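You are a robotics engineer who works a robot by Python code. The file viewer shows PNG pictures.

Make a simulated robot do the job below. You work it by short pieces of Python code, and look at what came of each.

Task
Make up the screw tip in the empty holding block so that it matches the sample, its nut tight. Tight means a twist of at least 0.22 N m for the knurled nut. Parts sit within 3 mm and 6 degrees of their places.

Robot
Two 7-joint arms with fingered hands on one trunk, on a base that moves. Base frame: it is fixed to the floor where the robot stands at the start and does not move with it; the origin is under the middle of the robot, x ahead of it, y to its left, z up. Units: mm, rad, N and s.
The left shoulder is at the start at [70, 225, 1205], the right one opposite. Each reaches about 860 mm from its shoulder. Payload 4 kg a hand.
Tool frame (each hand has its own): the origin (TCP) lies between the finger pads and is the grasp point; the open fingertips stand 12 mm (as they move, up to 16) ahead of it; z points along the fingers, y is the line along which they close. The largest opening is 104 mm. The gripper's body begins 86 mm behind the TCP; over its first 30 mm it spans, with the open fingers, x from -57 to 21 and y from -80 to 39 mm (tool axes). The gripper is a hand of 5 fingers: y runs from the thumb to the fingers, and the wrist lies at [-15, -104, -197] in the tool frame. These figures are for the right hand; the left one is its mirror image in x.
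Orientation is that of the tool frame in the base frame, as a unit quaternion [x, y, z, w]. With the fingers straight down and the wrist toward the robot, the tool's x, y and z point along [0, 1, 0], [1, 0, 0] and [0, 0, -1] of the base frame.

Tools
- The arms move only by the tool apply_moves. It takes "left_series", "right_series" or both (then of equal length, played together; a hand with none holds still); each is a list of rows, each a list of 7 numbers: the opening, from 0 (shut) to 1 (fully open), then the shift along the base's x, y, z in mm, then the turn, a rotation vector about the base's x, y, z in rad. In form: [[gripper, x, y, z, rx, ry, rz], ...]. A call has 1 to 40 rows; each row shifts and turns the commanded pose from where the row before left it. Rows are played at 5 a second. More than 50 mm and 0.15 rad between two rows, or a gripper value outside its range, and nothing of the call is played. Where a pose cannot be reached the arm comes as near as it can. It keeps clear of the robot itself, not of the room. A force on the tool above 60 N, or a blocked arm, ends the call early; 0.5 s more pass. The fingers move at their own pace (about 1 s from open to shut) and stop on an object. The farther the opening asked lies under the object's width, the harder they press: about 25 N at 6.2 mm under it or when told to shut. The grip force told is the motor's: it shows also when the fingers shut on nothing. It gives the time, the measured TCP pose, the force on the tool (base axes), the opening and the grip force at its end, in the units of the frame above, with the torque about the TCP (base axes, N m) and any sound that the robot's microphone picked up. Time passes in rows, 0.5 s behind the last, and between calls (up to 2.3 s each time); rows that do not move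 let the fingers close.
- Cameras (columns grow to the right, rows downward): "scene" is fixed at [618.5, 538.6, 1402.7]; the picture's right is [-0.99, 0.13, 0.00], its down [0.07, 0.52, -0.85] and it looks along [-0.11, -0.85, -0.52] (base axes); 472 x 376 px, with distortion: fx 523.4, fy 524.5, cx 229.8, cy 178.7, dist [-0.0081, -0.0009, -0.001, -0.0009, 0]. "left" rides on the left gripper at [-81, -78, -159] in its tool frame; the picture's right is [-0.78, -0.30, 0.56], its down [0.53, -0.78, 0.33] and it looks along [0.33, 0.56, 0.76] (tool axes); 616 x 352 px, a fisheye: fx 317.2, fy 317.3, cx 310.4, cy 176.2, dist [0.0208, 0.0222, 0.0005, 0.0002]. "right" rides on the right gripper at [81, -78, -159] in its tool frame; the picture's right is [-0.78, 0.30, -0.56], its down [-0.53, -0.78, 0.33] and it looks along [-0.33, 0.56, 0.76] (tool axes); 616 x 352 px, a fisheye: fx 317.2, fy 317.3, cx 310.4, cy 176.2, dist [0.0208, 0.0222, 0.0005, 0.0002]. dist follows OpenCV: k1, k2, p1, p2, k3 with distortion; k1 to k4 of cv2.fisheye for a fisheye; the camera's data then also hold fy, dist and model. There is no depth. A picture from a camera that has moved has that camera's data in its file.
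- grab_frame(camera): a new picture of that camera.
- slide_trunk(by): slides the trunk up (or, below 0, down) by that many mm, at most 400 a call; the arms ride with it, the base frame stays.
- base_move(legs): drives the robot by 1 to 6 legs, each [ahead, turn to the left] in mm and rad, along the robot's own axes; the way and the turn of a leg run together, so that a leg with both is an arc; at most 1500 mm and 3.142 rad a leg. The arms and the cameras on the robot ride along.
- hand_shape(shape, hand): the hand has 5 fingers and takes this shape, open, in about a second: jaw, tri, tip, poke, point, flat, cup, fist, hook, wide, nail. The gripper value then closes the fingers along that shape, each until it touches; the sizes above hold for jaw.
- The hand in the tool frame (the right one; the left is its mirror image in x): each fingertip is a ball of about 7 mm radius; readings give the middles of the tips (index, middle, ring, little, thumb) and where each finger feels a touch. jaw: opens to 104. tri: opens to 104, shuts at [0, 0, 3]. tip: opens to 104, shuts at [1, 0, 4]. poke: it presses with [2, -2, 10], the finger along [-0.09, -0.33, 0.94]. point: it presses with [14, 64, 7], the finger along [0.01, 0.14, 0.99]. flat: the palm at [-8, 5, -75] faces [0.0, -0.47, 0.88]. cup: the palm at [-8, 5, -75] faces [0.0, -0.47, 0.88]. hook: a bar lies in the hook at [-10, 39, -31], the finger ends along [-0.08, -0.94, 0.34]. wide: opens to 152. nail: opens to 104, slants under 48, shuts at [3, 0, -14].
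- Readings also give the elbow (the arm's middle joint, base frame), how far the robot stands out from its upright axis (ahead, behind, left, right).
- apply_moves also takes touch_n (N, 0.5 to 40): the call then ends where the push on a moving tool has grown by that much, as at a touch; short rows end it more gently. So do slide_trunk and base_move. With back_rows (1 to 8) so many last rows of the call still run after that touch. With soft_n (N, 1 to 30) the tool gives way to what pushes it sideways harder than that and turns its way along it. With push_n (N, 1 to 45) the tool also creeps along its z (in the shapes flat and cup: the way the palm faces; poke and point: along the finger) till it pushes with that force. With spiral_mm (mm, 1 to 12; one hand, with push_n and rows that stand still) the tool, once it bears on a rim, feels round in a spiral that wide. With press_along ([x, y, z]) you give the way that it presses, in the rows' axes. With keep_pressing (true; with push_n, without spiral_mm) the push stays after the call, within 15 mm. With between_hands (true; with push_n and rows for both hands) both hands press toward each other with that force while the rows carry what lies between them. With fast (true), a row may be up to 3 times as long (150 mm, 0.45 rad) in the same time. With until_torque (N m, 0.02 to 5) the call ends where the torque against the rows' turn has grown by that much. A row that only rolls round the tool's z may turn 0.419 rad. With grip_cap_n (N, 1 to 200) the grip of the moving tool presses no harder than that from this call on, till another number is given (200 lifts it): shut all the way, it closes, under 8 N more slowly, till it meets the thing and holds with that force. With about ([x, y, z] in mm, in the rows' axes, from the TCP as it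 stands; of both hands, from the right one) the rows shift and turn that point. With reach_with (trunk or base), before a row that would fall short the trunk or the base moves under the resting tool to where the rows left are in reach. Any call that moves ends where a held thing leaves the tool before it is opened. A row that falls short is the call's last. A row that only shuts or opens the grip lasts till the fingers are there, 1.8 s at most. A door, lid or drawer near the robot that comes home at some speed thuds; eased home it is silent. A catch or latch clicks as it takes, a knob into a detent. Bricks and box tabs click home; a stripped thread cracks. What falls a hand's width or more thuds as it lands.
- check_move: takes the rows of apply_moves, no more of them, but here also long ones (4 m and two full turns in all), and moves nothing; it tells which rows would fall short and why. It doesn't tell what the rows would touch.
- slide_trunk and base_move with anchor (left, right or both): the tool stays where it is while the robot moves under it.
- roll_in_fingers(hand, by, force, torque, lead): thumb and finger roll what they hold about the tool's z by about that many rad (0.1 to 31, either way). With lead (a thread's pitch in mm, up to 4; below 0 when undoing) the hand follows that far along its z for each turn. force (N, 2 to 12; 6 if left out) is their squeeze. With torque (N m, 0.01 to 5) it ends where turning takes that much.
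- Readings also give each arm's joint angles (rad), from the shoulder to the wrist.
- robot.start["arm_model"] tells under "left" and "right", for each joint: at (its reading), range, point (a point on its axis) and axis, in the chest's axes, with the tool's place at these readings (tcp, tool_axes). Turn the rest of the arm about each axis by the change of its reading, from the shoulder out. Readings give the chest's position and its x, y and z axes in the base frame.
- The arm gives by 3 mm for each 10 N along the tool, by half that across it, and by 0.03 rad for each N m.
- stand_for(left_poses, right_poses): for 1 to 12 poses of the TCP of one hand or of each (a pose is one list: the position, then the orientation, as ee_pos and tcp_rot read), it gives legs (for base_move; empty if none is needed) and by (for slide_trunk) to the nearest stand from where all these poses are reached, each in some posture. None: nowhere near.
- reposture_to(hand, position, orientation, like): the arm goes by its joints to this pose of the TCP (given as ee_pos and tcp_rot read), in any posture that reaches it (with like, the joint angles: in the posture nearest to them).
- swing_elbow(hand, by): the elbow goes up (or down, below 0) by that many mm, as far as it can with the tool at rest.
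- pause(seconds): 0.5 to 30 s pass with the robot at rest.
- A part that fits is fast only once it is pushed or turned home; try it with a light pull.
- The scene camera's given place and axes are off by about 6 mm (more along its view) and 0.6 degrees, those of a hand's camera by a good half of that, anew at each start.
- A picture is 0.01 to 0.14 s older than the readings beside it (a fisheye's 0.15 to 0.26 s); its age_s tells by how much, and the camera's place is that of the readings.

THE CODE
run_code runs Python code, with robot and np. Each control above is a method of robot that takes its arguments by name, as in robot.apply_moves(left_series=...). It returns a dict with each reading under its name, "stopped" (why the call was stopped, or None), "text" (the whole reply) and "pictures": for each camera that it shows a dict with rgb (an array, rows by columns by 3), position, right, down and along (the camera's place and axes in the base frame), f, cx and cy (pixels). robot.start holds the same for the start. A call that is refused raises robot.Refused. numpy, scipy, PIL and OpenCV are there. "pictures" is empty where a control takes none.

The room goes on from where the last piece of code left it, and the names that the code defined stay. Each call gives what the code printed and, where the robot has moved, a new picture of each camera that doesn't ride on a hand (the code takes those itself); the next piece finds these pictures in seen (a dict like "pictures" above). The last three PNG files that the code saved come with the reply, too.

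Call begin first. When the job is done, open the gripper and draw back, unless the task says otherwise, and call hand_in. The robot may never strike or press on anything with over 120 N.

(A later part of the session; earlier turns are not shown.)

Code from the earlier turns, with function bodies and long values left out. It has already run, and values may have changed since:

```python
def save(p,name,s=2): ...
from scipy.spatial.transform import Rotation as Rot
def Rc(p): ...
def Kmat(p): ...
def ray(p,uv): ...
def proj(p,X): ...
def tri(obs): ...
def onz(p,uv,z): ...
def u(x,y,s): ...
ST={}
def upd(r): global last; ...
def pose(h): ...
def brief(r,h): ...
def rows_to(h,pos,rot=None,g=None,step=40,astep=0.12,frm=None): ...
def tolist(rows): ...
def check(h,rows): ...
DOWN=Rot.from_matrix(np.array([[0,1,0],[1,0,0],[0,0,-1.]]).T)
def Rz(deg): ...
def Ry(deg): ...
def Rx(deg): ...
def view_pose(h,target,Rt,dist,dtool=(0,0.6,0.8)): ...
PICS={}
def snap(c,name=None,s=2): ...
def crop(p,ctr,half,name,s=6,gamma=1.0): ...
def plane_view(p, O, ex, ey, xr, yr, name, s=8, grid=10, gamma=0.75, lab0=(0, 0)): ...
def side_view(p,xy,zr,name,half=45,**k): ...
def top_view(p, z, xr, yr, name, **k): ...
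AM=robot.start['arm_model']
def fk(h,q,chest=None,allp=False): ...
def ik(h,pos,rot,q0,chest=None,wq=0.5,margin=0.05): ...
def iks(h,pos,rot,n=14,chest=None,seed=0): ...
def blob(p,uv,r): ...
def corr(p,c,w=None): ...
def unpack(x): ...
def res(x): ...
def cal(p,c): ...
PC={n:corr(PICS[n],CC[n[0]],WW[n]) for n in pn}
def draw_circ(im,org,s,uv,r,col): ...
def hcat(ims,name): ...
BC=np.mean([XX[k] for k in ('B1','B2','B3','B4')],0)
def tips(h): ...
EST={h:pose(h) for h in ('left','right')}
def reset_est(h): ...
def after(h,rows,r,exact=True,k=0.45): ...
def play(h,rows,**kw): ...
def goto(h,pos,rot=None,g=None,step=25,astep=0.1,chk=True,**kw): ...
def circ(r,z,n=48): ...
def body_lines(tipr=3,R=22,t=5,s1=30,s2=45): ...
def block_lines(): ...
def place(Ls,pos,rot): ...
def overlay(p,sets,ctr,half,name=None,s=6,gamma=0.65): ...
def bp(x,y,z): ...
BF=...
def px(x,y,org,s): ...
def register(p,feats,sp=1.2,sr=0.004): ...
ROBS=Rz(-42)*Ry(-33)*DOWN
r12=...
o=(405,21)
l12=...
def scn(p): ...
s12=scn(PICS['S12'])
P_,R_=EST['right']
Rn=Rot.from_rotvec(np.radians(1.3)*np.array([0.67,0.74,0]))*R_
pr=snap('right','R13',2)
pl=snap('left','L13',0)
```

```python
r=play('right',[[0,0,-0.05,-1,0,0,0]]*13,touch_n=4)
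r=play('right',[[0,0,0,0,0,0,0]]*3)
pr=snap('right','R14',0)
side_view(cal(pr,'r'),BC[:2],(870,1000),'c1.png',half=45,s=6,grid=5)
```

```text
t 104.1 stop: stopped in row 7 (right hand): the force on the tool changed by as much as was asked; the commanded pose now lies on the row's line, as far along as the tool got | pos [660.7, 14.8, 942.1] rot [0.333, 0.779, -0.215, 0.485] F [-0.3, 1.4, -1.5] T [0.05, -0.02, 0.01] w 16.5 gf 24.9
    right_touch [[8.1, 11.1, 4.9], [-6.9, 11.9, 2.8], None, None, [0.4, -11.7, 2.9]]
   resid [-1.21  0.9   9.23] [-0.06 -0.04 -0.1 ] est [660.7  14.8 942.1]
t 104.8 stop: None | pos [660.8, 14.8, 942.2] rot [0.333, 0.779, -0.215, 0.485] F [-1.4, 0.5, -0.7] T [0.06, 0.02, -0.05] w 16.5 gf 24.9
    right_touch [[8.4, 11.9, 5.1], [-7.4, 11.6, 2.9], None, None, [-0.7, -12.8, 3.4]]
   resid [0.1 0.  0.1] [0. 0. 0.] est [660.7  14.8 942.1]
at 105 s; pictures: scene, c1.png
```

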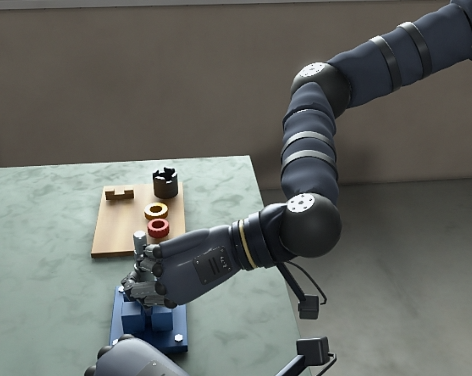

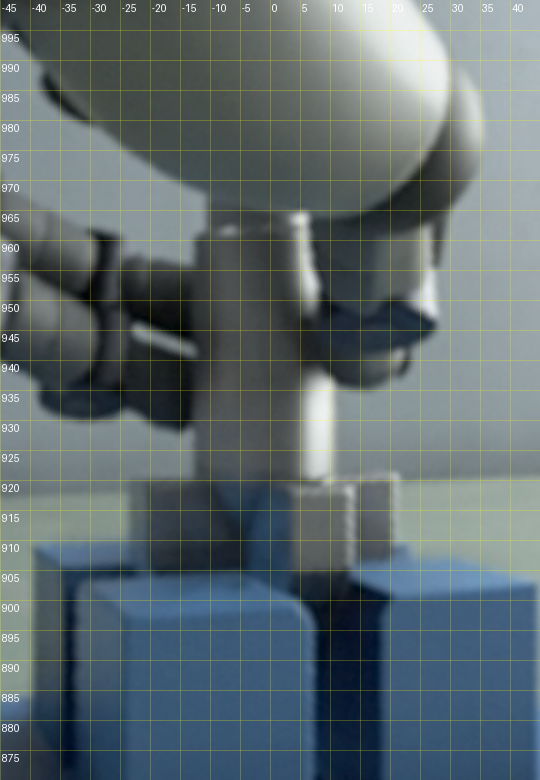

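```python
r=play('right',[[0,0,0,-0.6,0,0,0]]*6,touch_n=6)
r=play('right',[[0,0,0,0,0,0,0]]*3)
pr=snap('right','R15',0)
side_view(cal(pr,'r'),BC[:2],(870,1000),'c1.png',half=45,s=6,grid=5)
```

```text
t 106.2 stop: None | pos [661.2, 13.9, 940.5] rot [0.334, 0.778, -0.215, 0.487] F [-0.1, 0.5, 3.2] T [0.05, -0.04, -0.05] w 16.4 gf 25.2
    right_touch [[8.0, 12.3, 4.3], [-7.4, 10.7, 1.9], None, None, [-1.0, -11.9, 3.1]]
   resid [ 0.5 -0.9  2. ] [-0.05 -0.26 -0.08] est [660.93  14.4  939.4 ]
t 106.9 stop: None | pos [661.2, 13.9, 940.6] rot [0.334, 0.778, -0.215, 0.487] F [0.7, 0.6, 4.1] T [0.06, -0.01, 0.0] w 16.4 gf 24.9
    right_touch [[8.0, 10.8, 4.8], [-7.9, 10.9, 3.0], None, None, [0.7, -12.0, 3.8]]
   resid [ 0.27 -0.5   1.2 ] [-0.02 -0.14 -0.04] est [660.93  14.4  939.4 ]
at 107 s; pictures: scene, c1.png
```

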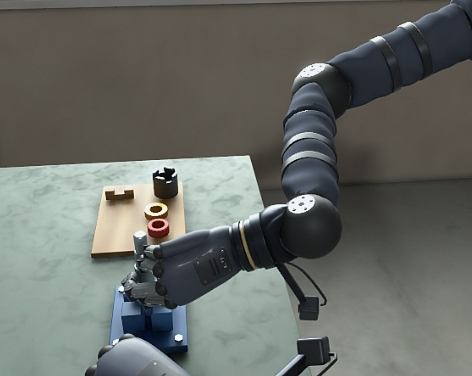

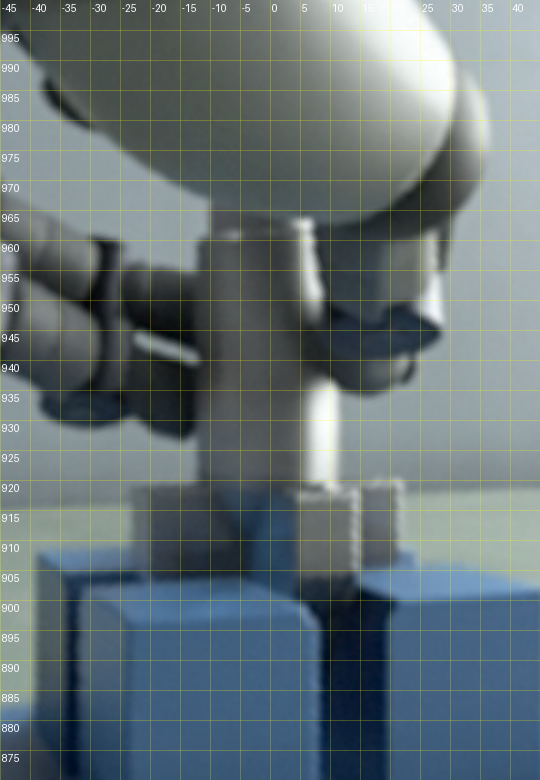

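```python
r=play('right',[[0,0,0,1.0,0,0,0]])
r=play('right',[[0.2,0,0,0,0,0,0],[0.3,0,0,0,0,0,0],[0.4,0,0,0,0,0,0],[0.5,0,0,0,0,0,0],[0.5,0,0,0,0,0,0]])
P_,R_=EST['right']; zt=R_.apply([0,0,1])
goto('right',P_-55*zt,R_,step=8,touch_n=4)
pr=snap('right','R16',2); pl=snap('left','L16',0)
```

```text
t 107.2 stop: None | pos [661.2, 13.9, 940.5] rot [0.334, 0.778, -0.215, 0.487] F [0.9, 0.0, 3.6] T [0.01, -0.04, -0.03] w 16.5 gf 25.0
    right_touch [[7.4, 11.4, 4.5], [-9.3, 10.9, 3.5], None, None, [-0.7, -12.5, 2.8]]
   resid [ 0.27 -0.5   0.1 ] [-0.02 -0.14 -0.04] est [661.05  14.17 940.44]
t 110.6 stop: None | pos [661.1, 15.3, 941.7] rot [0.334, 0.778, -0.215, 0.487] F [0.0, -0.3, 0.3] T [-0.01, 0.01, 0.02] w 50.8 gf 0.0
   resid [0.05 1.13 1.26] [-0.01 -0.08 -0.02] est [661.05  14.17 940.44]
t 113.3 stop: None | pos [627.9, 49.8, 963.3] rot [0.334, 0.778, -0.215, 0.487] F [0.1, -0.5, 0.0] T [-0.01, 0.0, 0.02] w 50.8 gf 0.0
   resid [ 0.6  -0.64 -1.03] [-0.01 -0.08 -0.02] est [627.57  50.15 963.87]
at 113 s; pictures: scene, R16.png
```

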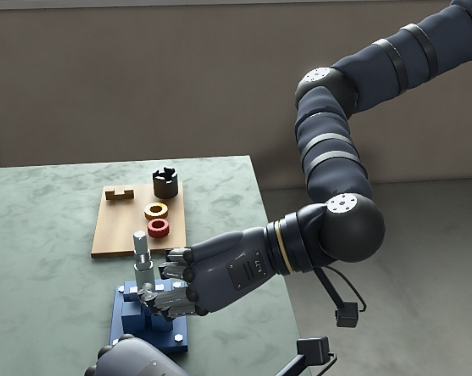

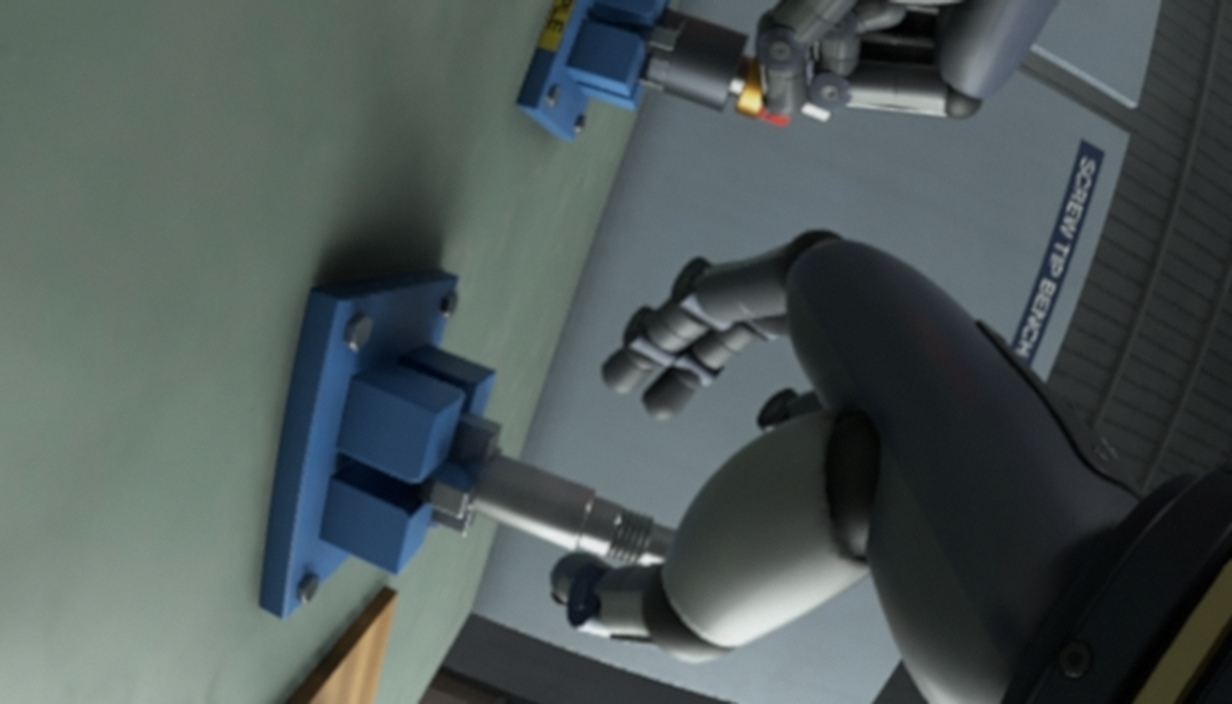

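```python
P_,R_=EST['right']
goto('right',[590,40,1050],R_,step=15)
goto('right',[580,-90,1080],Rz(20)*Rx(-30)*DOWN,step=20)
goto('right',[600,-290,1020],DOWN,g=0.7,step=25)
pl=snap('left','L17',0); ps=snap('scene','S17',0)
hcat([top_view(PC[n],915,(600,665),(-325,-255),None,s=6,grid=5,gamma=0.5) for n in ('R1','R2','R4','R3')],'c1.png')
l17=l12|{'rgb':pl['rgb']}
hcat([side_view(l17,BC[:2],(870,1020),None,half=35,s=6,grid=5),side_view(scn(ps),BC[:2],(870,1020),None,half=35,s=6,grid=5),side_view(PC['R3'],(630,-288),(850,940),None,half=35,s=8,grid=5,gamma=0.5)],'c2.png')
```

```text
t 115.3 stop: None | pos [591.5, 41.6, 1049.4] rot [0.334, 0.778, -0.215, 0.487] F [-0.8, 0.6, -0.9] T [0.0, 0.04, -0.01] w 50.8 gf 0.0
   resid [ 1.5  1.6 -0.6] [-0.01 -0.04 -0.01] est [ 590.68   40.72 1049.73]
t 118.1 stop: None | pos [580.9, -89.6, 1079.1] rot [0.554, 0.792, -0.147, 0.212] F [0.2, 0.7, -0.1] T [0.02, -0.01, 0.0] w 50.9 gf 0.1
   resid [ 0.9  0.4 -0.9] [ 0.14 -0.07  0.09] est [ 580.4   -89.82 1079.6 ]
t 120.4 stop: None | pos [599.9, -291.2, 1018.6] rot [0.706, 0.708, 0.002, 0.001] F [0.2, 0.4, 0.6] T [-0.01, 0.0, -0.04] w 70.5 gf 0.1
   resid [-0.1 -1.2 -1.4] [ 0.08 -0.24  0.16] est [ 599.95 -290.54 1019.37]
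at 120 s; pictures: scene, c1.png, c2.png
```

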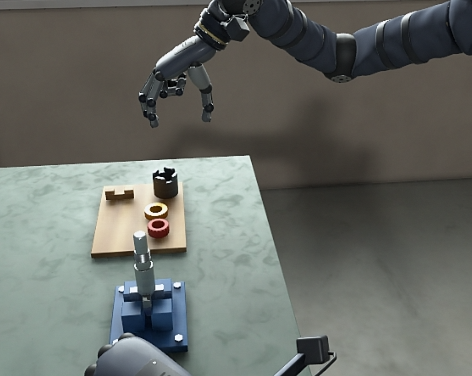

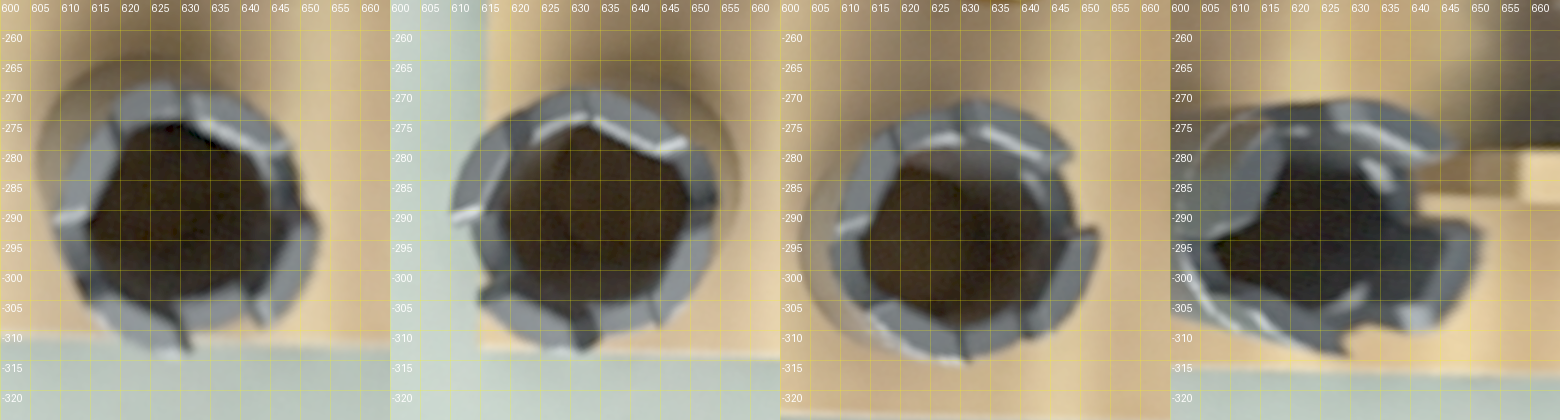

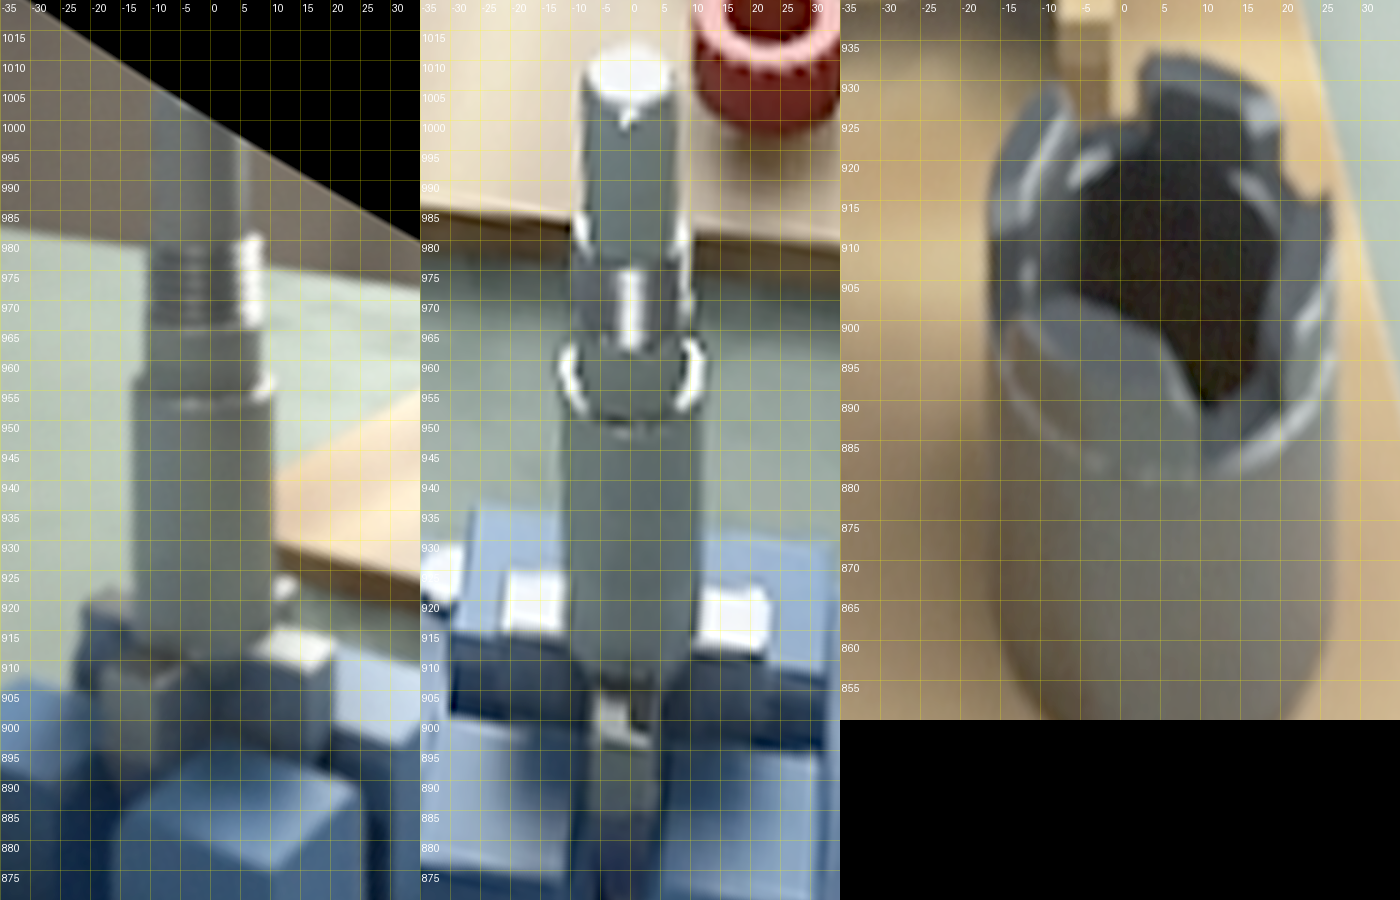

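```python
def ikpath(h,P0,R0,P1,R1,q,n=8,wq=1.0):
    rv=(R1*R0.inv()).as_rotvec(); mg=9; rg=np.array(AM[h]['range']); em=0
    for i in range(1,n+1):
        q,e=ik(h,P0+(P1-P0)*i/n,Rot.from_rotvec(rv*i/n)*R0,q,wq=wq); em=max(em,e)
        mg=min(mg,np.min(np.minimum(q-rg[:,0],rg[:,1]-q)))
    return q,em,mg
H=np.array([560,-110,1010.])
qR=np.array(ST['right_joint angles']); qL=np.array(ST['left_joint angles'])
for H in (np.array([560,-120,1010.]),np.array([560,0,1090.]),np.array([580,130,1010.])):
  for roll in (-40,0,40):
    RR=Ry(roll)*Rx(90)*DOWN; RL=Ry(roll)*Rx(-90)*DOWN
    q,e,mg=ikpath('right',*EST['right'],H,RR,qR); pts=fk('right',q,allp=True)[2]
    print(H,roll,'R',q,round(e,1),round(mg,2),'elb',pts[3].round(),'wr',pts[5].round())
    q,e,mg=ikpath('left',*EST['left'],H,RL,qL); pts=fk('left',q,allp=True)[2]
    print(H,roll,'L',q,round(e,1),round(mg,2),'elb',pts[3].round(),'wr',pts[5].round())
```

```text
[ 560. -120. 1010.] -40 R [ 0.3   0.12  0.14  1.43  2.01 -1.17 -0.57] 0.0 0.52 elb [ 185. -268.  899.] wr [ 490. -317.  931.]
[ 560. -120. 1010.] -40 L [ 0.36 -0.07 -0.37  1.36  2.09 -0.68 -0.85] 0.0 0.33 elb [202. 193. 905.] wr [490.  77. 931.]
[ 560. -120. 1010.] 0 R [ 0.22  0.26  0.04  1.71  1.56 -0.98  0.46] 0.0 0.5 elb [ 160. -310.  900.] wr [ 456. -317.  995.]
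[ 560. -120. 1010.] 0 L [ 0.36  0.06 -0.53  1.65  1.05 -0.5   0.82] 0.0 0.46 elb [203. 233. 904.] wr [456.  77. 995.]
[ 560. -120. 1010.] 40 R [ 0.35  0.32  0.    1.78  1.26 -1.33  1.35] 0.0 0.4 elb [ 197. -331.  920.] wr [ 470. -317. 1066.]
[ 560. -120. 1010.] 40 L [ 0.48  0.03 -0.5   1.71  0.78 -1.04  1.71] 0.0 0.43 elb [238. 225. 922.] wr [ 470.   77. 1066.]
[ 560.    0. 1090.] -40 R [ 0.35  0.   -0.09  1.65  1.78 -0.86 -0.36] 0.0 0.41 elb [ 200. -225.  902.] wr [ 490. -197. 1011.]
[ 560.    0. 1090.] -40 L [ 0.39  0.24 -0.33  1.65  2.11 -0.63 -0.5 ] 0.0 0.64 elb [211. 296. 916.] wr [ 490.  197. 1011.]
[ 560.    0. 1090.] 0 R [ 0.36  0.12 -0.19  1.89  1.14 -0.88  0.88] 0.0 0.46 elb [ 203. -263.  906.] wr [ 456. -197. 1075.]
[ 560.    0. 1090.] 0 L [ 0.46  0.42 -0.47  1.89  1.22 -0.57  1.07] 0.0 0.63 elb [222. 352. 942.] wr [ 456.  197. 1075.]
[ 560.    0. 1090.] 40 R [ 0.53  0.11 -0.18  1.9   0.96 -1.39  1.67] 0.0 0.34 elb [ 253. -259.  933.] wr [ 470. -197. 1146.]
[ 560.    0. 1090.] 40 L [ 0.64  0.43 -0.47  1.9   1.14 -1.09  1.85] 0.0 0.62 elb [265. 353. 972.] wr [ 470.  197. 1146.]
[ 580.  130. 1010.] -40 R [ 0.39 -0.24 -0.18  1.25  1.86 -0.83 -0.82] 0.0 0.16 elb [ 209. -144.  918.] wr [510. -67. 931.]
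[ 580.  130. 1010.] -40 L [ 0.36  0.34 -0.14  1.33  2.35 -1.02 -0.74] 0.0 0.51 elb [199. 333. 922.] wr [510. 327. 931.]
[ 580.  130. 1010.] 0 R [ 0.38 -0.06 -0.43  1.56  1.08 -0.57  0.69] 0.0 0.34 elb [ 208. -198.  907.] wr [476. -67. 995.]
[ 580.  130. 1010.] 0 L [ 0.35  0.64 -0.37  1.63  2.06 -0.61  0.28] 0.0 0.8 elb [180. 417. 961.] wr [476. 327. 995.]
[ 580.  130. 1010.] 40 R [ 0.48 -0.12 -0.37  1.62  0.73 -1.11  1.56] 0.0 0.28 elb [ 237. -179.  925.] wr [ 490.  -67. 1066.]
[ 580.  130. 1010.] 40 L [ 0.54  0.77 -0.5   1.69  1.66 -0.86  1.36] 0.0 0.82 elb [ 210.  446. 1005.] wr [ 490.  327. 1066.]
at 120 s; pictures: none, as the robot has not moved
```

```python
goto('right',[631.3,-292.2,945],DOWN,g=0.68,step=15)
pr=snap('right','R18',0)
goto('right',[631.3,-292.2,900],DOWN,step=6,touch_n=3)
pr2=snap('right','R19',2)
print(tips('right'))
hcat([top_view(cal(PICS[n],'r'),912.5,(595,670),(-330,-255),None,s=8,grid=5,gamma=0.5) for n in ('R18','R19')],'c1.png')
```

```text
t 122.2 stop: None | pos [631.0, -293.9, 944.0] rot [0.706, 0.708, 0.001, 0.0] F [-0.8, 0.3, -0.3] T [-0.03, 0.0, 0.01] w 69.4 gf 0.0
   resid [-0.3 -1.7 -1. ] [ 0.08 -0.08  0.16] est [ 631.16 -292.96  944.55]
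t 124.3 stop: None | pos [632.1, -290.6, 898.4] rot [0.706, 0.708, 0.002, 0.0] F [-0.5, 0.4, 0.0] T [0.01, 0.03, 0.01] w 69.4 gf 0.1
   resid [ 0.8  1.6 -1.6] [ 0.16 -0.16  0.16] est [ 631.66 -291.48  899.28]
[[ 674.79 -281.17  894.25]
 [ 675.44 -298.76  893.9 ]
 [ 625.41 -315.58  954.61]
 [ 624.12 -325.8   961.38]
 [ 588.11 -291.02  895.47]]
at 124 s; pictures: scene, R19.png, c1.png
```

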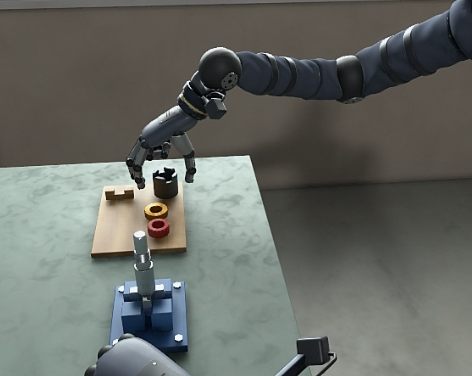

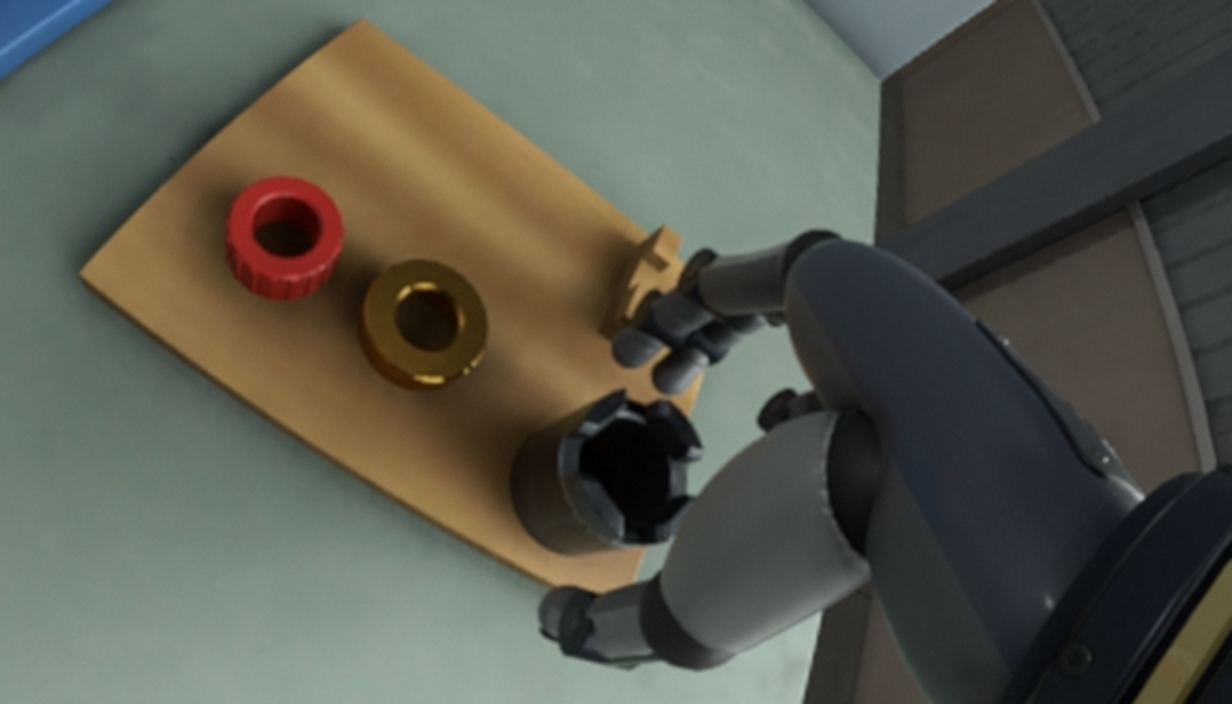

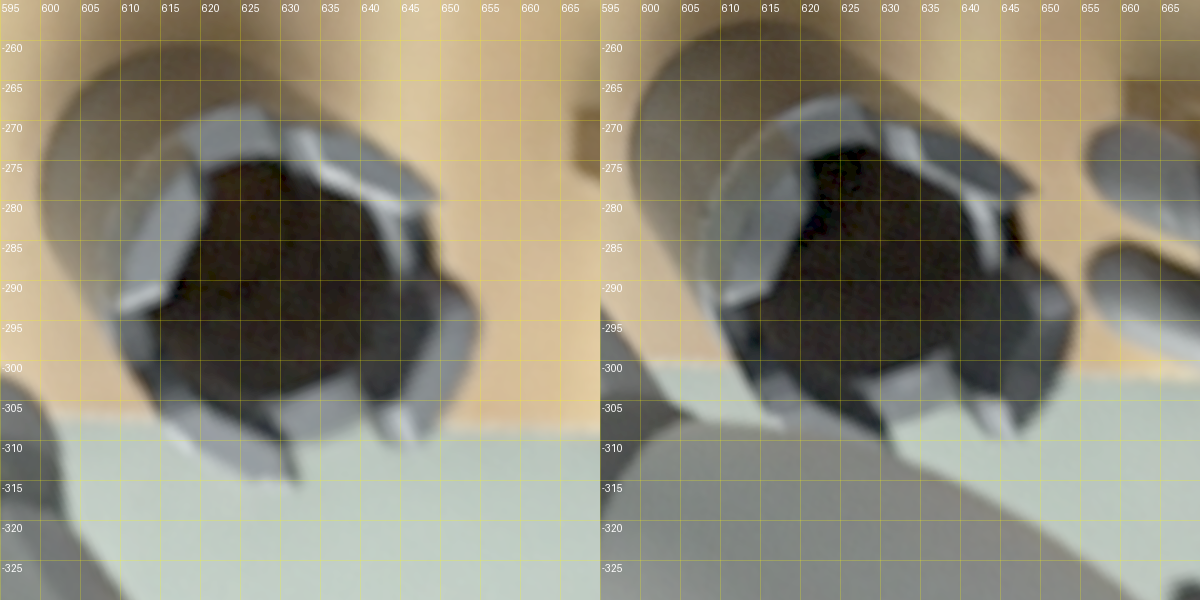

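```python
r=play('right',[[0.58,-0.3,-0.7,0.5,0,0,0],[0.52,0,0,0,0,0,0]])
r=play('right',[[0.0,0,0,0,0,0,0]]*2,grip_cap_n=20)
print(r['right_fingertips'])
pr=snap('right','R20',0)
r=play('right',[[0,0,0,4,0,0,0]]*10+[[0,0,0,0,0,0,0]]*3)
pr=snap('right','R21',2)
```

```text
t 125.2 stop: None | pos [630.8, -291.0, 898.5] rot [0.706, 0.708, 0.002, 0.0] F [0.2, 0.5, 0.0] T [-0.03, 0.02, 0.02] w 53.2 gf 0.0
   resid [-0.56  1.18 -1.28] [ 0.09 -0.09  0.09] est [ 631.11 -291.65  899.2 ]
t 126.5 stop: None | pos [630.7, -290.9, 898.4] rot [0.706, 0.708, 0.002, 0.0] F [-0.2, 0.1, -0.4] T [-0.02, -0.01, 0.0] w 36.7 gf 20.8
    right_touch [[7.5, 21.9, 4.1], [-6.8, 21.5, 4.1], None, None, [-0.5, -20.3, 3.3]]
   resid [-0.41  0.75 -0.8 ] [ 0.05 -0.05  0.05] est [ 631.11 -291.65  899.2 ]
[[7.1, 26.3, 3.1], [-8.8, 25.2, 4.2], [-24.8, -6.5, -58.7], [-36.1, -7.9, -65.0], [0.4, -25.7, 3.4]]
t 129.3 stop: None | pos [631.6, -292.3, 939.9] rot [0.706, 0.708, 0.002, 0.0] F [0.3, 0.3, -2.5] T [0.0, 0.0, 0.0] w 34.7 gf 20.1
    right_touch [[7.6, 20.9, 4.6], [-7.3, 21.1, 4.0], None, None, [-0.6, -22.0, 3.7]]
   resid [ 0.49 -0.65  0.7 ] [ 0.05 -0.05  0.05] est [ 631.33 -291.94  939.52]
at 129 s; pictures: scene, R21.png
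```

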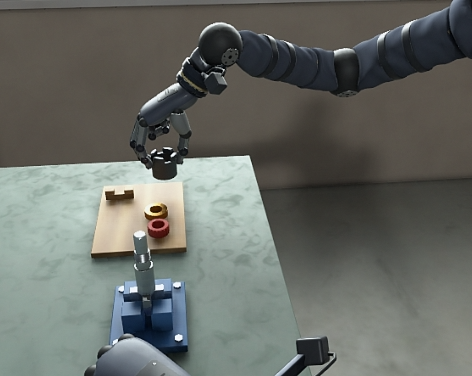

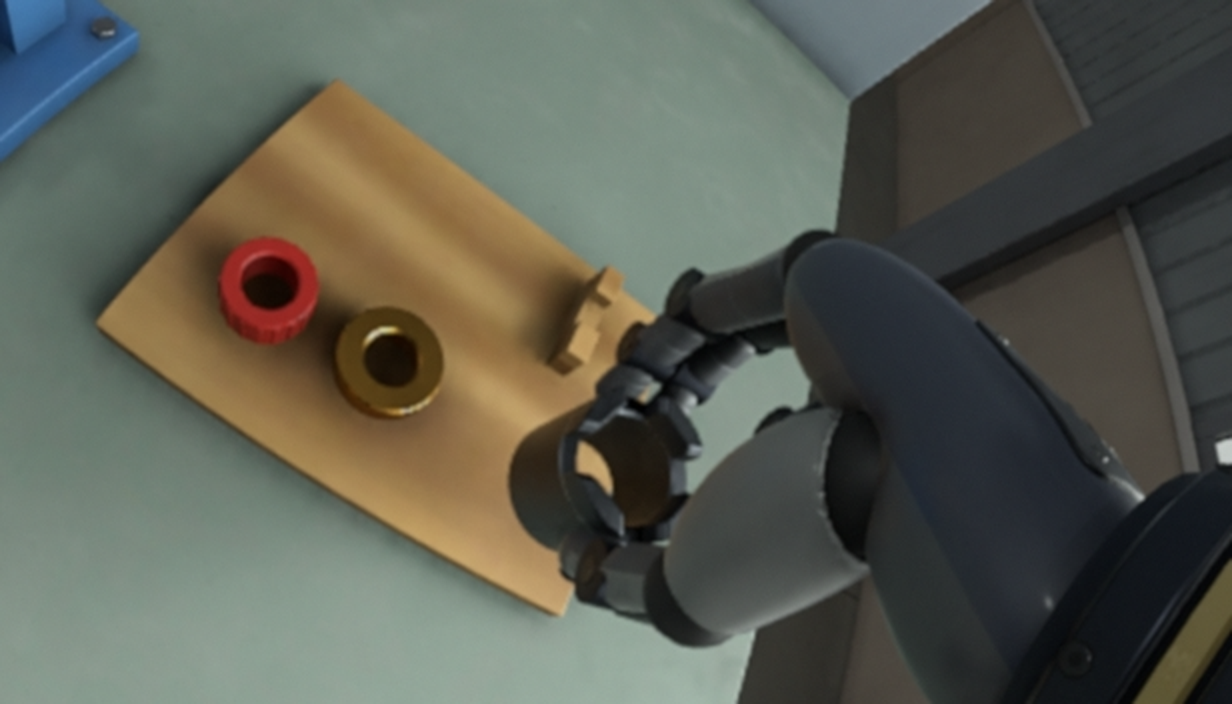

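```python
RR=Ry(-10)*Rx(90)*DOWN; RL=Ry(50)*Rx(-90)*DOWN
goto('right',[610,-270,985],Rx(15)*DOWN,step=12,astep=0.07)
goto('right',[535,-150,1005],RR,step=12,astep=0.07)
goto('left',[600,200,1020],Rz(-30)*Ry(-20)*DOWN,step=20)
r=upd(robot.hand_shape(shape='tri',hand='left')); print(r['left_fingertips'])
goto('left',[535,120,1020],RL,g=0.72,step=20)
goto('left',[535,-55,1005],RL,step=20)
pr=snap('right','R22',2); pl=snap('left','L22',2)
```

```text
t 131.3 stop: None | pos [609.1, -268.5, 985.7] rot [0.7, 0.702, 0.089, -0.096] F [-0.2, 0.0, -2.3] T [-0.01, -0.01, 0.01] w 34.7 gf 20.3
    right_touch [[8.7, 21.9, 4.4], [-7.4, 21.3, 4.4], None, None, [0.5, -21.4, 2.6]]
   resid [-0.9  1.5  0.7] [0.03 0.54 0.23] est [ 609.59 -269.32  985.31]
t 135.7 stop: None | pos [536.4, -149.0, 1005.4] rot [0.456, 0.54, 0.542, -0.454] F [0.0, 0.9, -1.6] T [-0.01, -0.02, -0.02] w 34.8 gf 20.3
    right_touch [[7.9, 21.3, 4.1], [-7.5, 19.5, 4.8], None, None, [0.7, -21.6, 3.3]]
   resid [1.4 1.  0.4] [ 0.02  0.13 -0.23] est [ 535.63 -149.55 1005.18]
t 137.4 stop: None | pos [600.9, 202.6, 1023.4] rot [0.852, 0.494, 0.086, 0.151] F [0.3, 0.8, 0.8] T [-0.02, 0.03, 0.03] w 0.0 gf 0.1
    right_touch [[8.7, 20.7, 4.6], [-7.4, 19.4, 3.8], None, None, [0.6, -21.9, 3.0]]
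   resid [0.9 2.6 3.4] [-0.14  0.06  0.18] est [ 600.4   201.17 1021.53]
[[-8.5, 56.0, 3.8], [8.8, 51.6, 4.1], [25.0, -7.7, -55.7], [37.0, -9.3, -63.5], [-3.0, -56.2, 3.4]]
t 143.2 stop: None | pos [533.6, 118.6, 1017.1] rot [-0.241, -0.663, 0.666, -0.241] F [-0.4, -0.6, -0.1] T [0.02, 0.0, 0.0] w 76.1 gf 0.0
    right_touch [[7.8, 20.7, 3.7], [-7.0, 20.0, 4.1], None, None, [0.4, -22.0, 2.9]]
   resid [-1.4 -1.4 -2.9] [-0.23  0.13 -0.08] est [ 534.37  119.37 1018.69]
t 145.6 stop: None | pos [535.8, -55.1, 1003.4] rot [-0.243, -0.664, 0.665, -0.241] F [0.1, 0.4, -0.1] T [0.01, 0.01, 0.01] w 76.1 gf 0.1
    right_touch [[7.9, 21.1, 4.0], [-6.6, 20.3, 3.6], None, None, [-0.5, -22.1, 2.9]]
   resid [ 0.8 -0.1 -1.6] [-0.02 -0.02 -0.18] est [ 535.36  -55.05 1004.28]
at 146 s; pictures: scene, R22.png, L22.png
```

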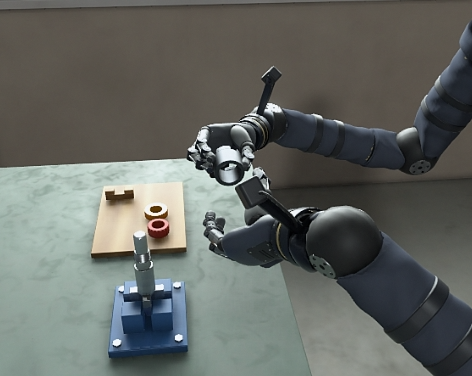

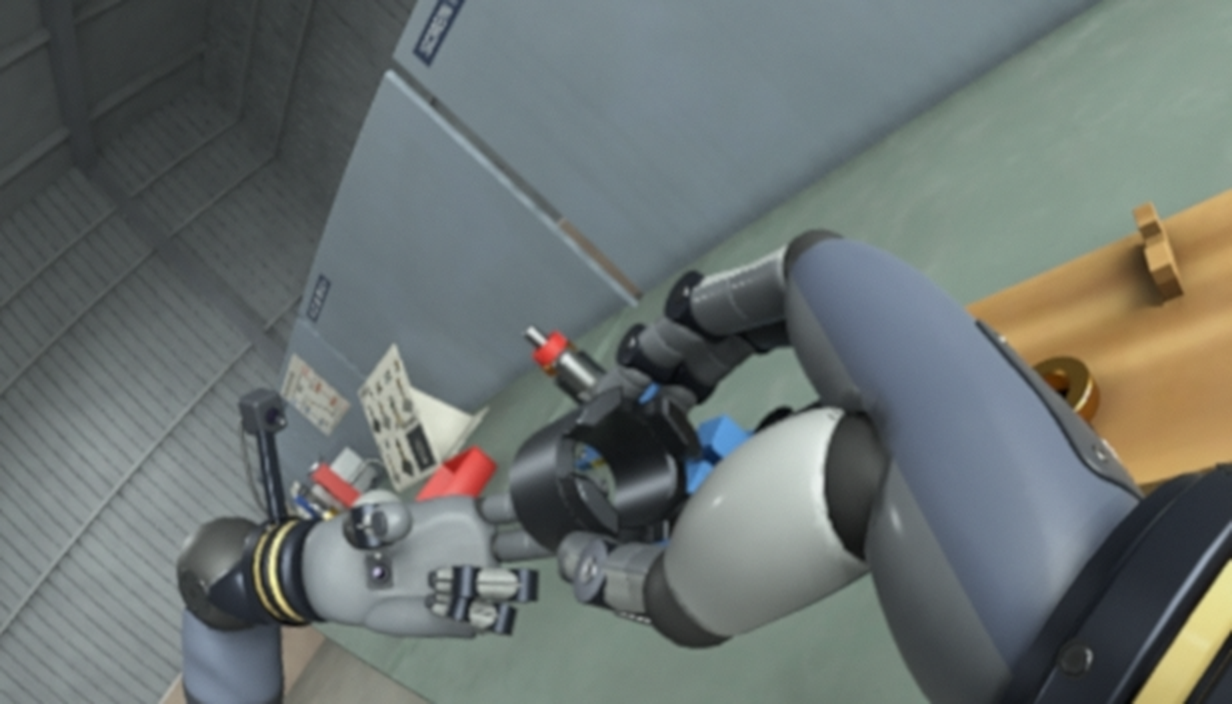

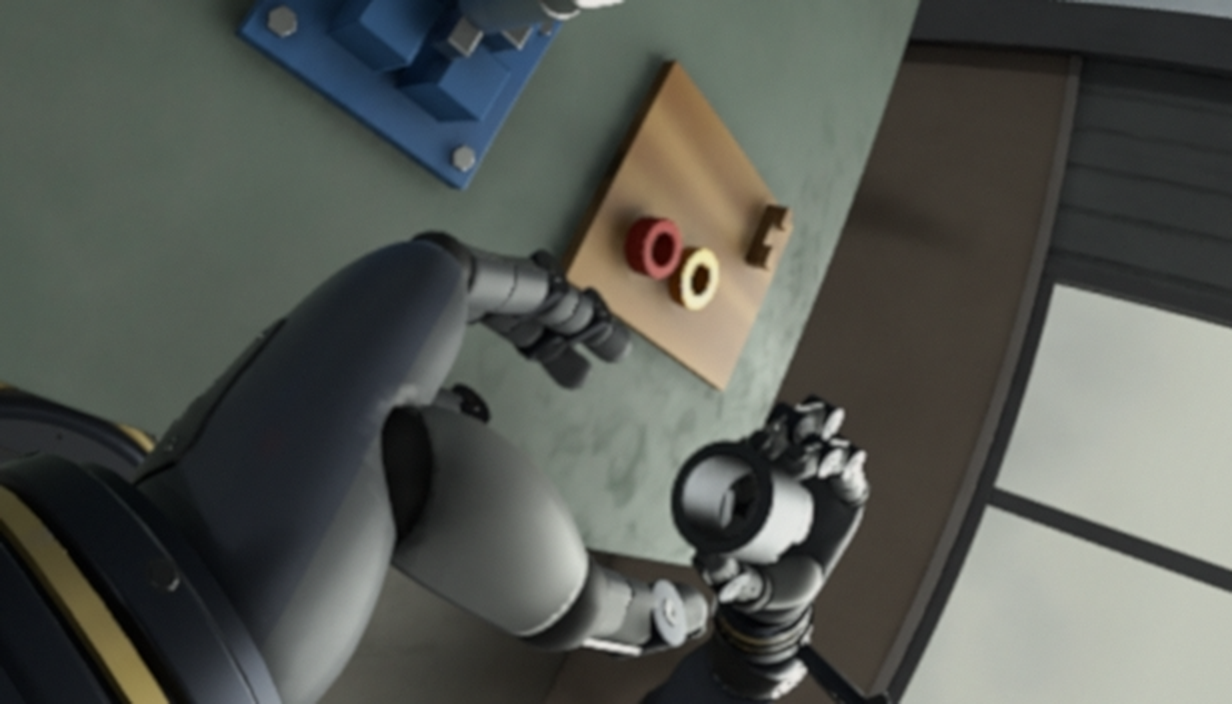

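```python
def sleeve_lines(az=0):
    # origin at flat end, z toward the teeth
    Ls=[circ(22,0),circ(16,0),circ(22,33)]
    for k in range(4):
        Ls.append(Rz(az+90*k).apply(np.array([[15.5,-8,42.5],[21,-8.5,42.5],[21,8.5,42.5],[15.5,8,42.5],[15.5,-8,42.5]])))
    return Ls
Ph,Rh=EST['right']
goto('left',[Ph[0],-103,Ph[2]],RL,step=8,touch_n=3)
pr=snap('right','R23',0); pl=snap('left','L23',0)
Pp=np.array([631.11,-291.65,899.2]); Ps_t=DOWN.inv().apply(np.array([631.3,-292.0,870])-Pp); Rs_t=DOWN.inv()*Rz(61)
P_,R_=pose('right'); Ps=P_+R_.apply(Ps_t); Rs=R_*Rs_t; print(Ps,Rs.apply([0,0,1]))
Pl,Rl=pose('left'); Ps2=Pl+Rl.apply([0,0,17.2])
hcat([overlay(cal(pr,'r'),[(place(sleeve_lines(),Ps,Rs),'lime')],Ps,(75,75),s=5),overlay(cal(pl,'l'),[(place(sleeve_lines(),Ps,Rs),'lime'),(place([circ(22,0)],Ps2,Rl),'red')],Ps,(75,75),s=5)],'c1.png')
```

```text
t 147.9 stop: None | pos [534.8, -105.4, 1005.1] rot [-0.242, -0.664, 0.665, -0.242] F [0.7, -0.9, -0.1] T [0.01, 0.01, 0.02] w 76.1 gf 0.1
    right_touch [[8.2, 21.6, 4.2], [-7.1, 19.8, 3.6], None, None, [-0.1, -21.7, 3.1]]
   resid [-0.83 -2.4  -0.08] [-0.08 -0.02 -0.03] est [ 535.26 -104.08 1005.14]
[ 536.99 -120.1  1004.97] [-0.01 -1.    0.  ]
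origin 207 164 scale 5
origin 249 162 scale 5
at 148 s; pictures: scene, c1.png
```

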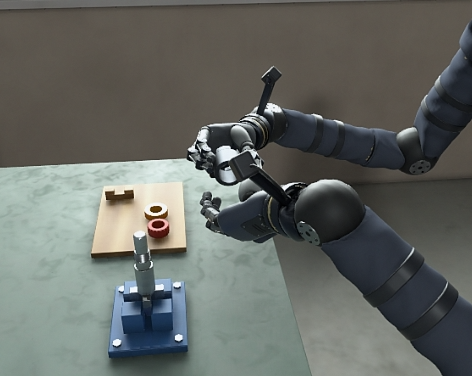

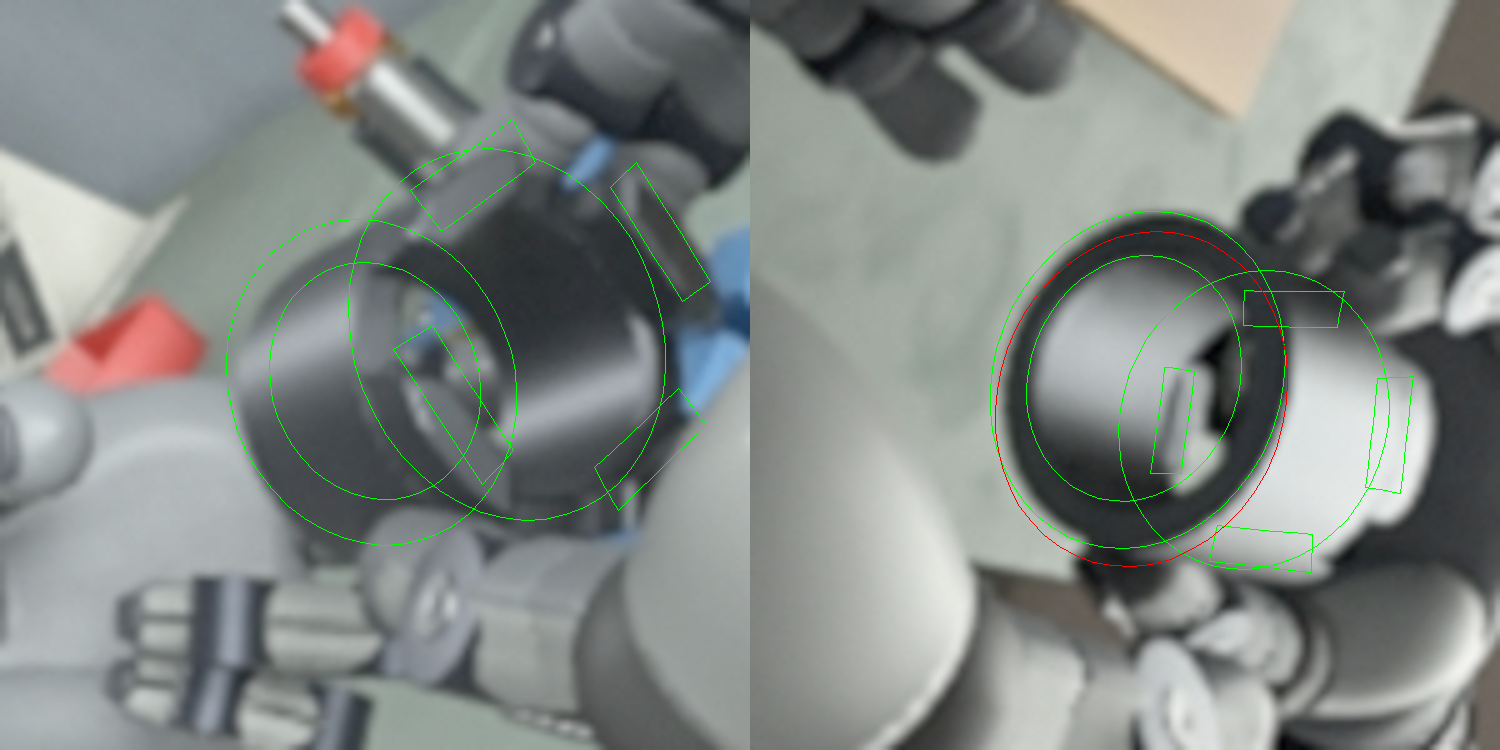

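```python
P_,R_=EST['left']
d=R_.apply([-1.6,0.8,0])
goto('left',[P_[0]+d[0],-127.0,P_[2]+d[2]],RL,g=0.66,step=4,touch_n=3)
pr=snap('right','R24',2); pl=snap('left','L24',2)
print(tips('left')); print(tips('right'))
```

```text
t 149.7 stop: None | pos [537.1, -126.6, 1006.7] rot [-0.242, -0.664, 0.665, -0.24] F [0.0, 0.3, 0.2] T [0.0, 0.0, 0.0] w 70.1 gf 0.0
    right_touch [[8.5, 20.4, 3.5], [-7.5, 19.6, 3.9], None, None, [-0.4, -22.0, 3.3]]
   resid [0.1  0.4  1.14] [-0.02  0.13 -0.18] est [ 537.04 -126.82 1006.07]
[[ 570.79 -131.02  981.17]
 [ 556.06 -131.07  969.  ]
 [ 513.81  -70.83  995.94]
 [ 503.59  -65.    989.47]
 [ 510.66 -130.41 1038.96]]
[[ 559.66 -145.61 1017.6 ]
 [ 561.97 -144.83 1000.14]
 [ 536.6  -214.52  979.92]
 [ 538.19 -220.03  968.23]
 [ 509.98 -147.27 1001.41]]
at 150 s; pictures: scene, R24.png, L24.png
```

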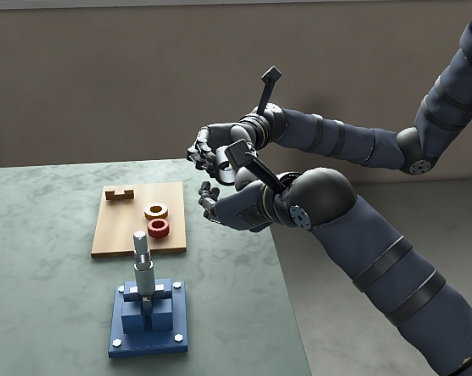

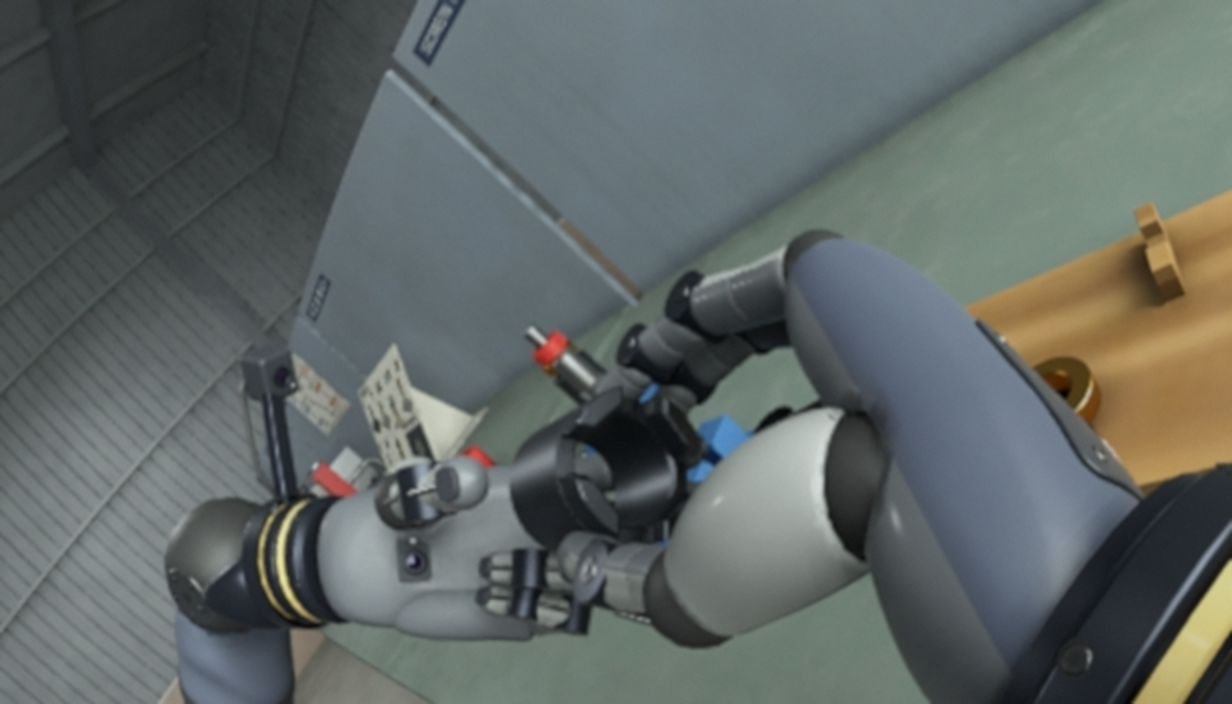

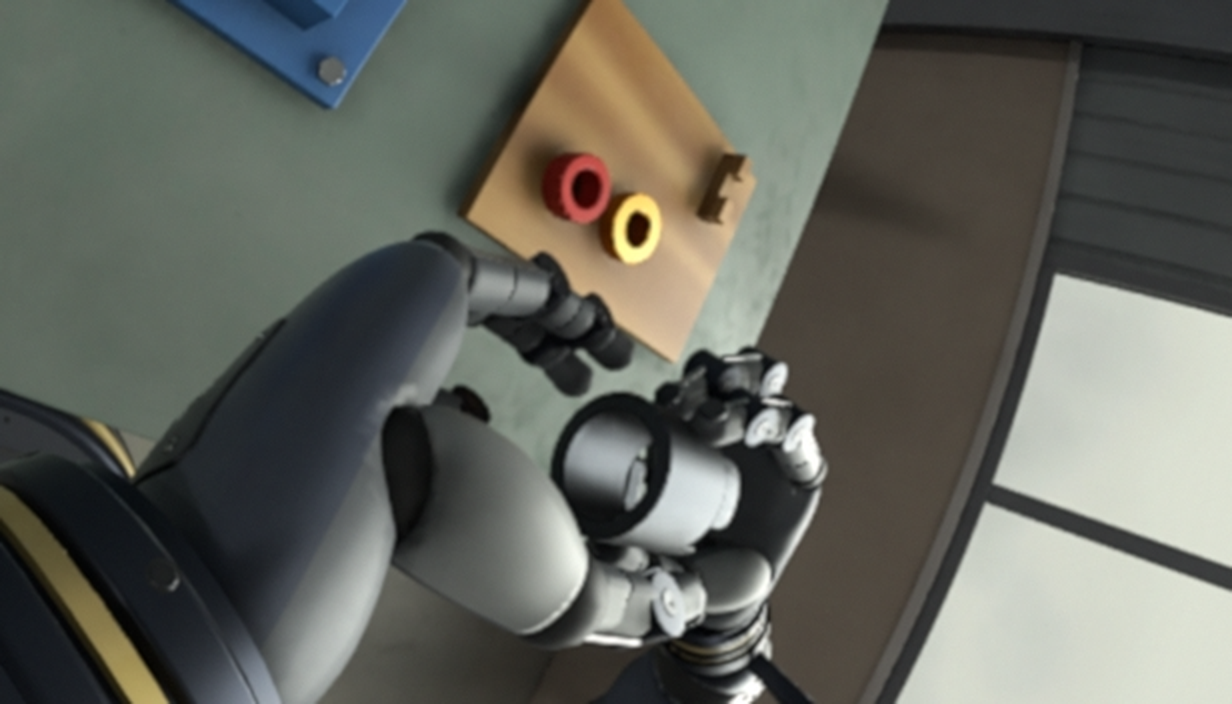

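```python
r=play('left',[[0.56,0,0,0,0,0,0],[0.5,0,0,0,0,0,0]])
r=play('left',[[0.0,0,0,0,0,0,0]]*3,grip_cap_n=20)
print(r['left_fingertips'],r['right_force'],r['right_grip_width'])
pl=snap('left','L25',2)
```

```text
t 151.4 stop: None | pos [537.1, -126.7, 1007.1] rot [-0.242, -0.664, 0.665, -0.241] F [-0.3, 0.5, 0.3] T [0.02, -0.01, 0.02] w 51.1 gf 0.1
    right_touch [[8.0, 21.5, 5.1], [-6.7, 19.5, 3.9], None, None, [-0.5, -22.2, 3.0]]
   resid [0.06 0.12 1.03] [-0.04 -0.   -0.02] est [ 537.04 -126.82 1006.07]
t 153.1 stop: None | pos [537.0, -126.9, 1007.1] rot [-0.242, -0.664, 0.665, -0.241] F [0.5, -1.3, 0.7] T [0.02, -0.04, 0.02] w 34.7 gf 19.9
    left_touch [[-7.0, 20.2, 4.2], [8.4, 22.2, 3.3], None, None, [0.4, -20.7, 4.0]]
    right_touch [[8.5, 20.8, 4.2], [-8.2, 20.6, 3.1], None, None, [0.0, -21.4, 3.6]]
   resid [-0.04 -0.08  1.03] [-0.04 -0.   -0.02] est [ 537.04 -126.82 1006.07]
[[-9.4, 25.1, 3.8], [8.8, 26.3, 4.0], [23.2, -7.6, -63.0], [36.2, -8.6, -68.2], [-0.3, -26.0, 2.6]] [-0.3, 0.4, -2.4] 33.5
at 153 s; pictures: scene, L25.png
```

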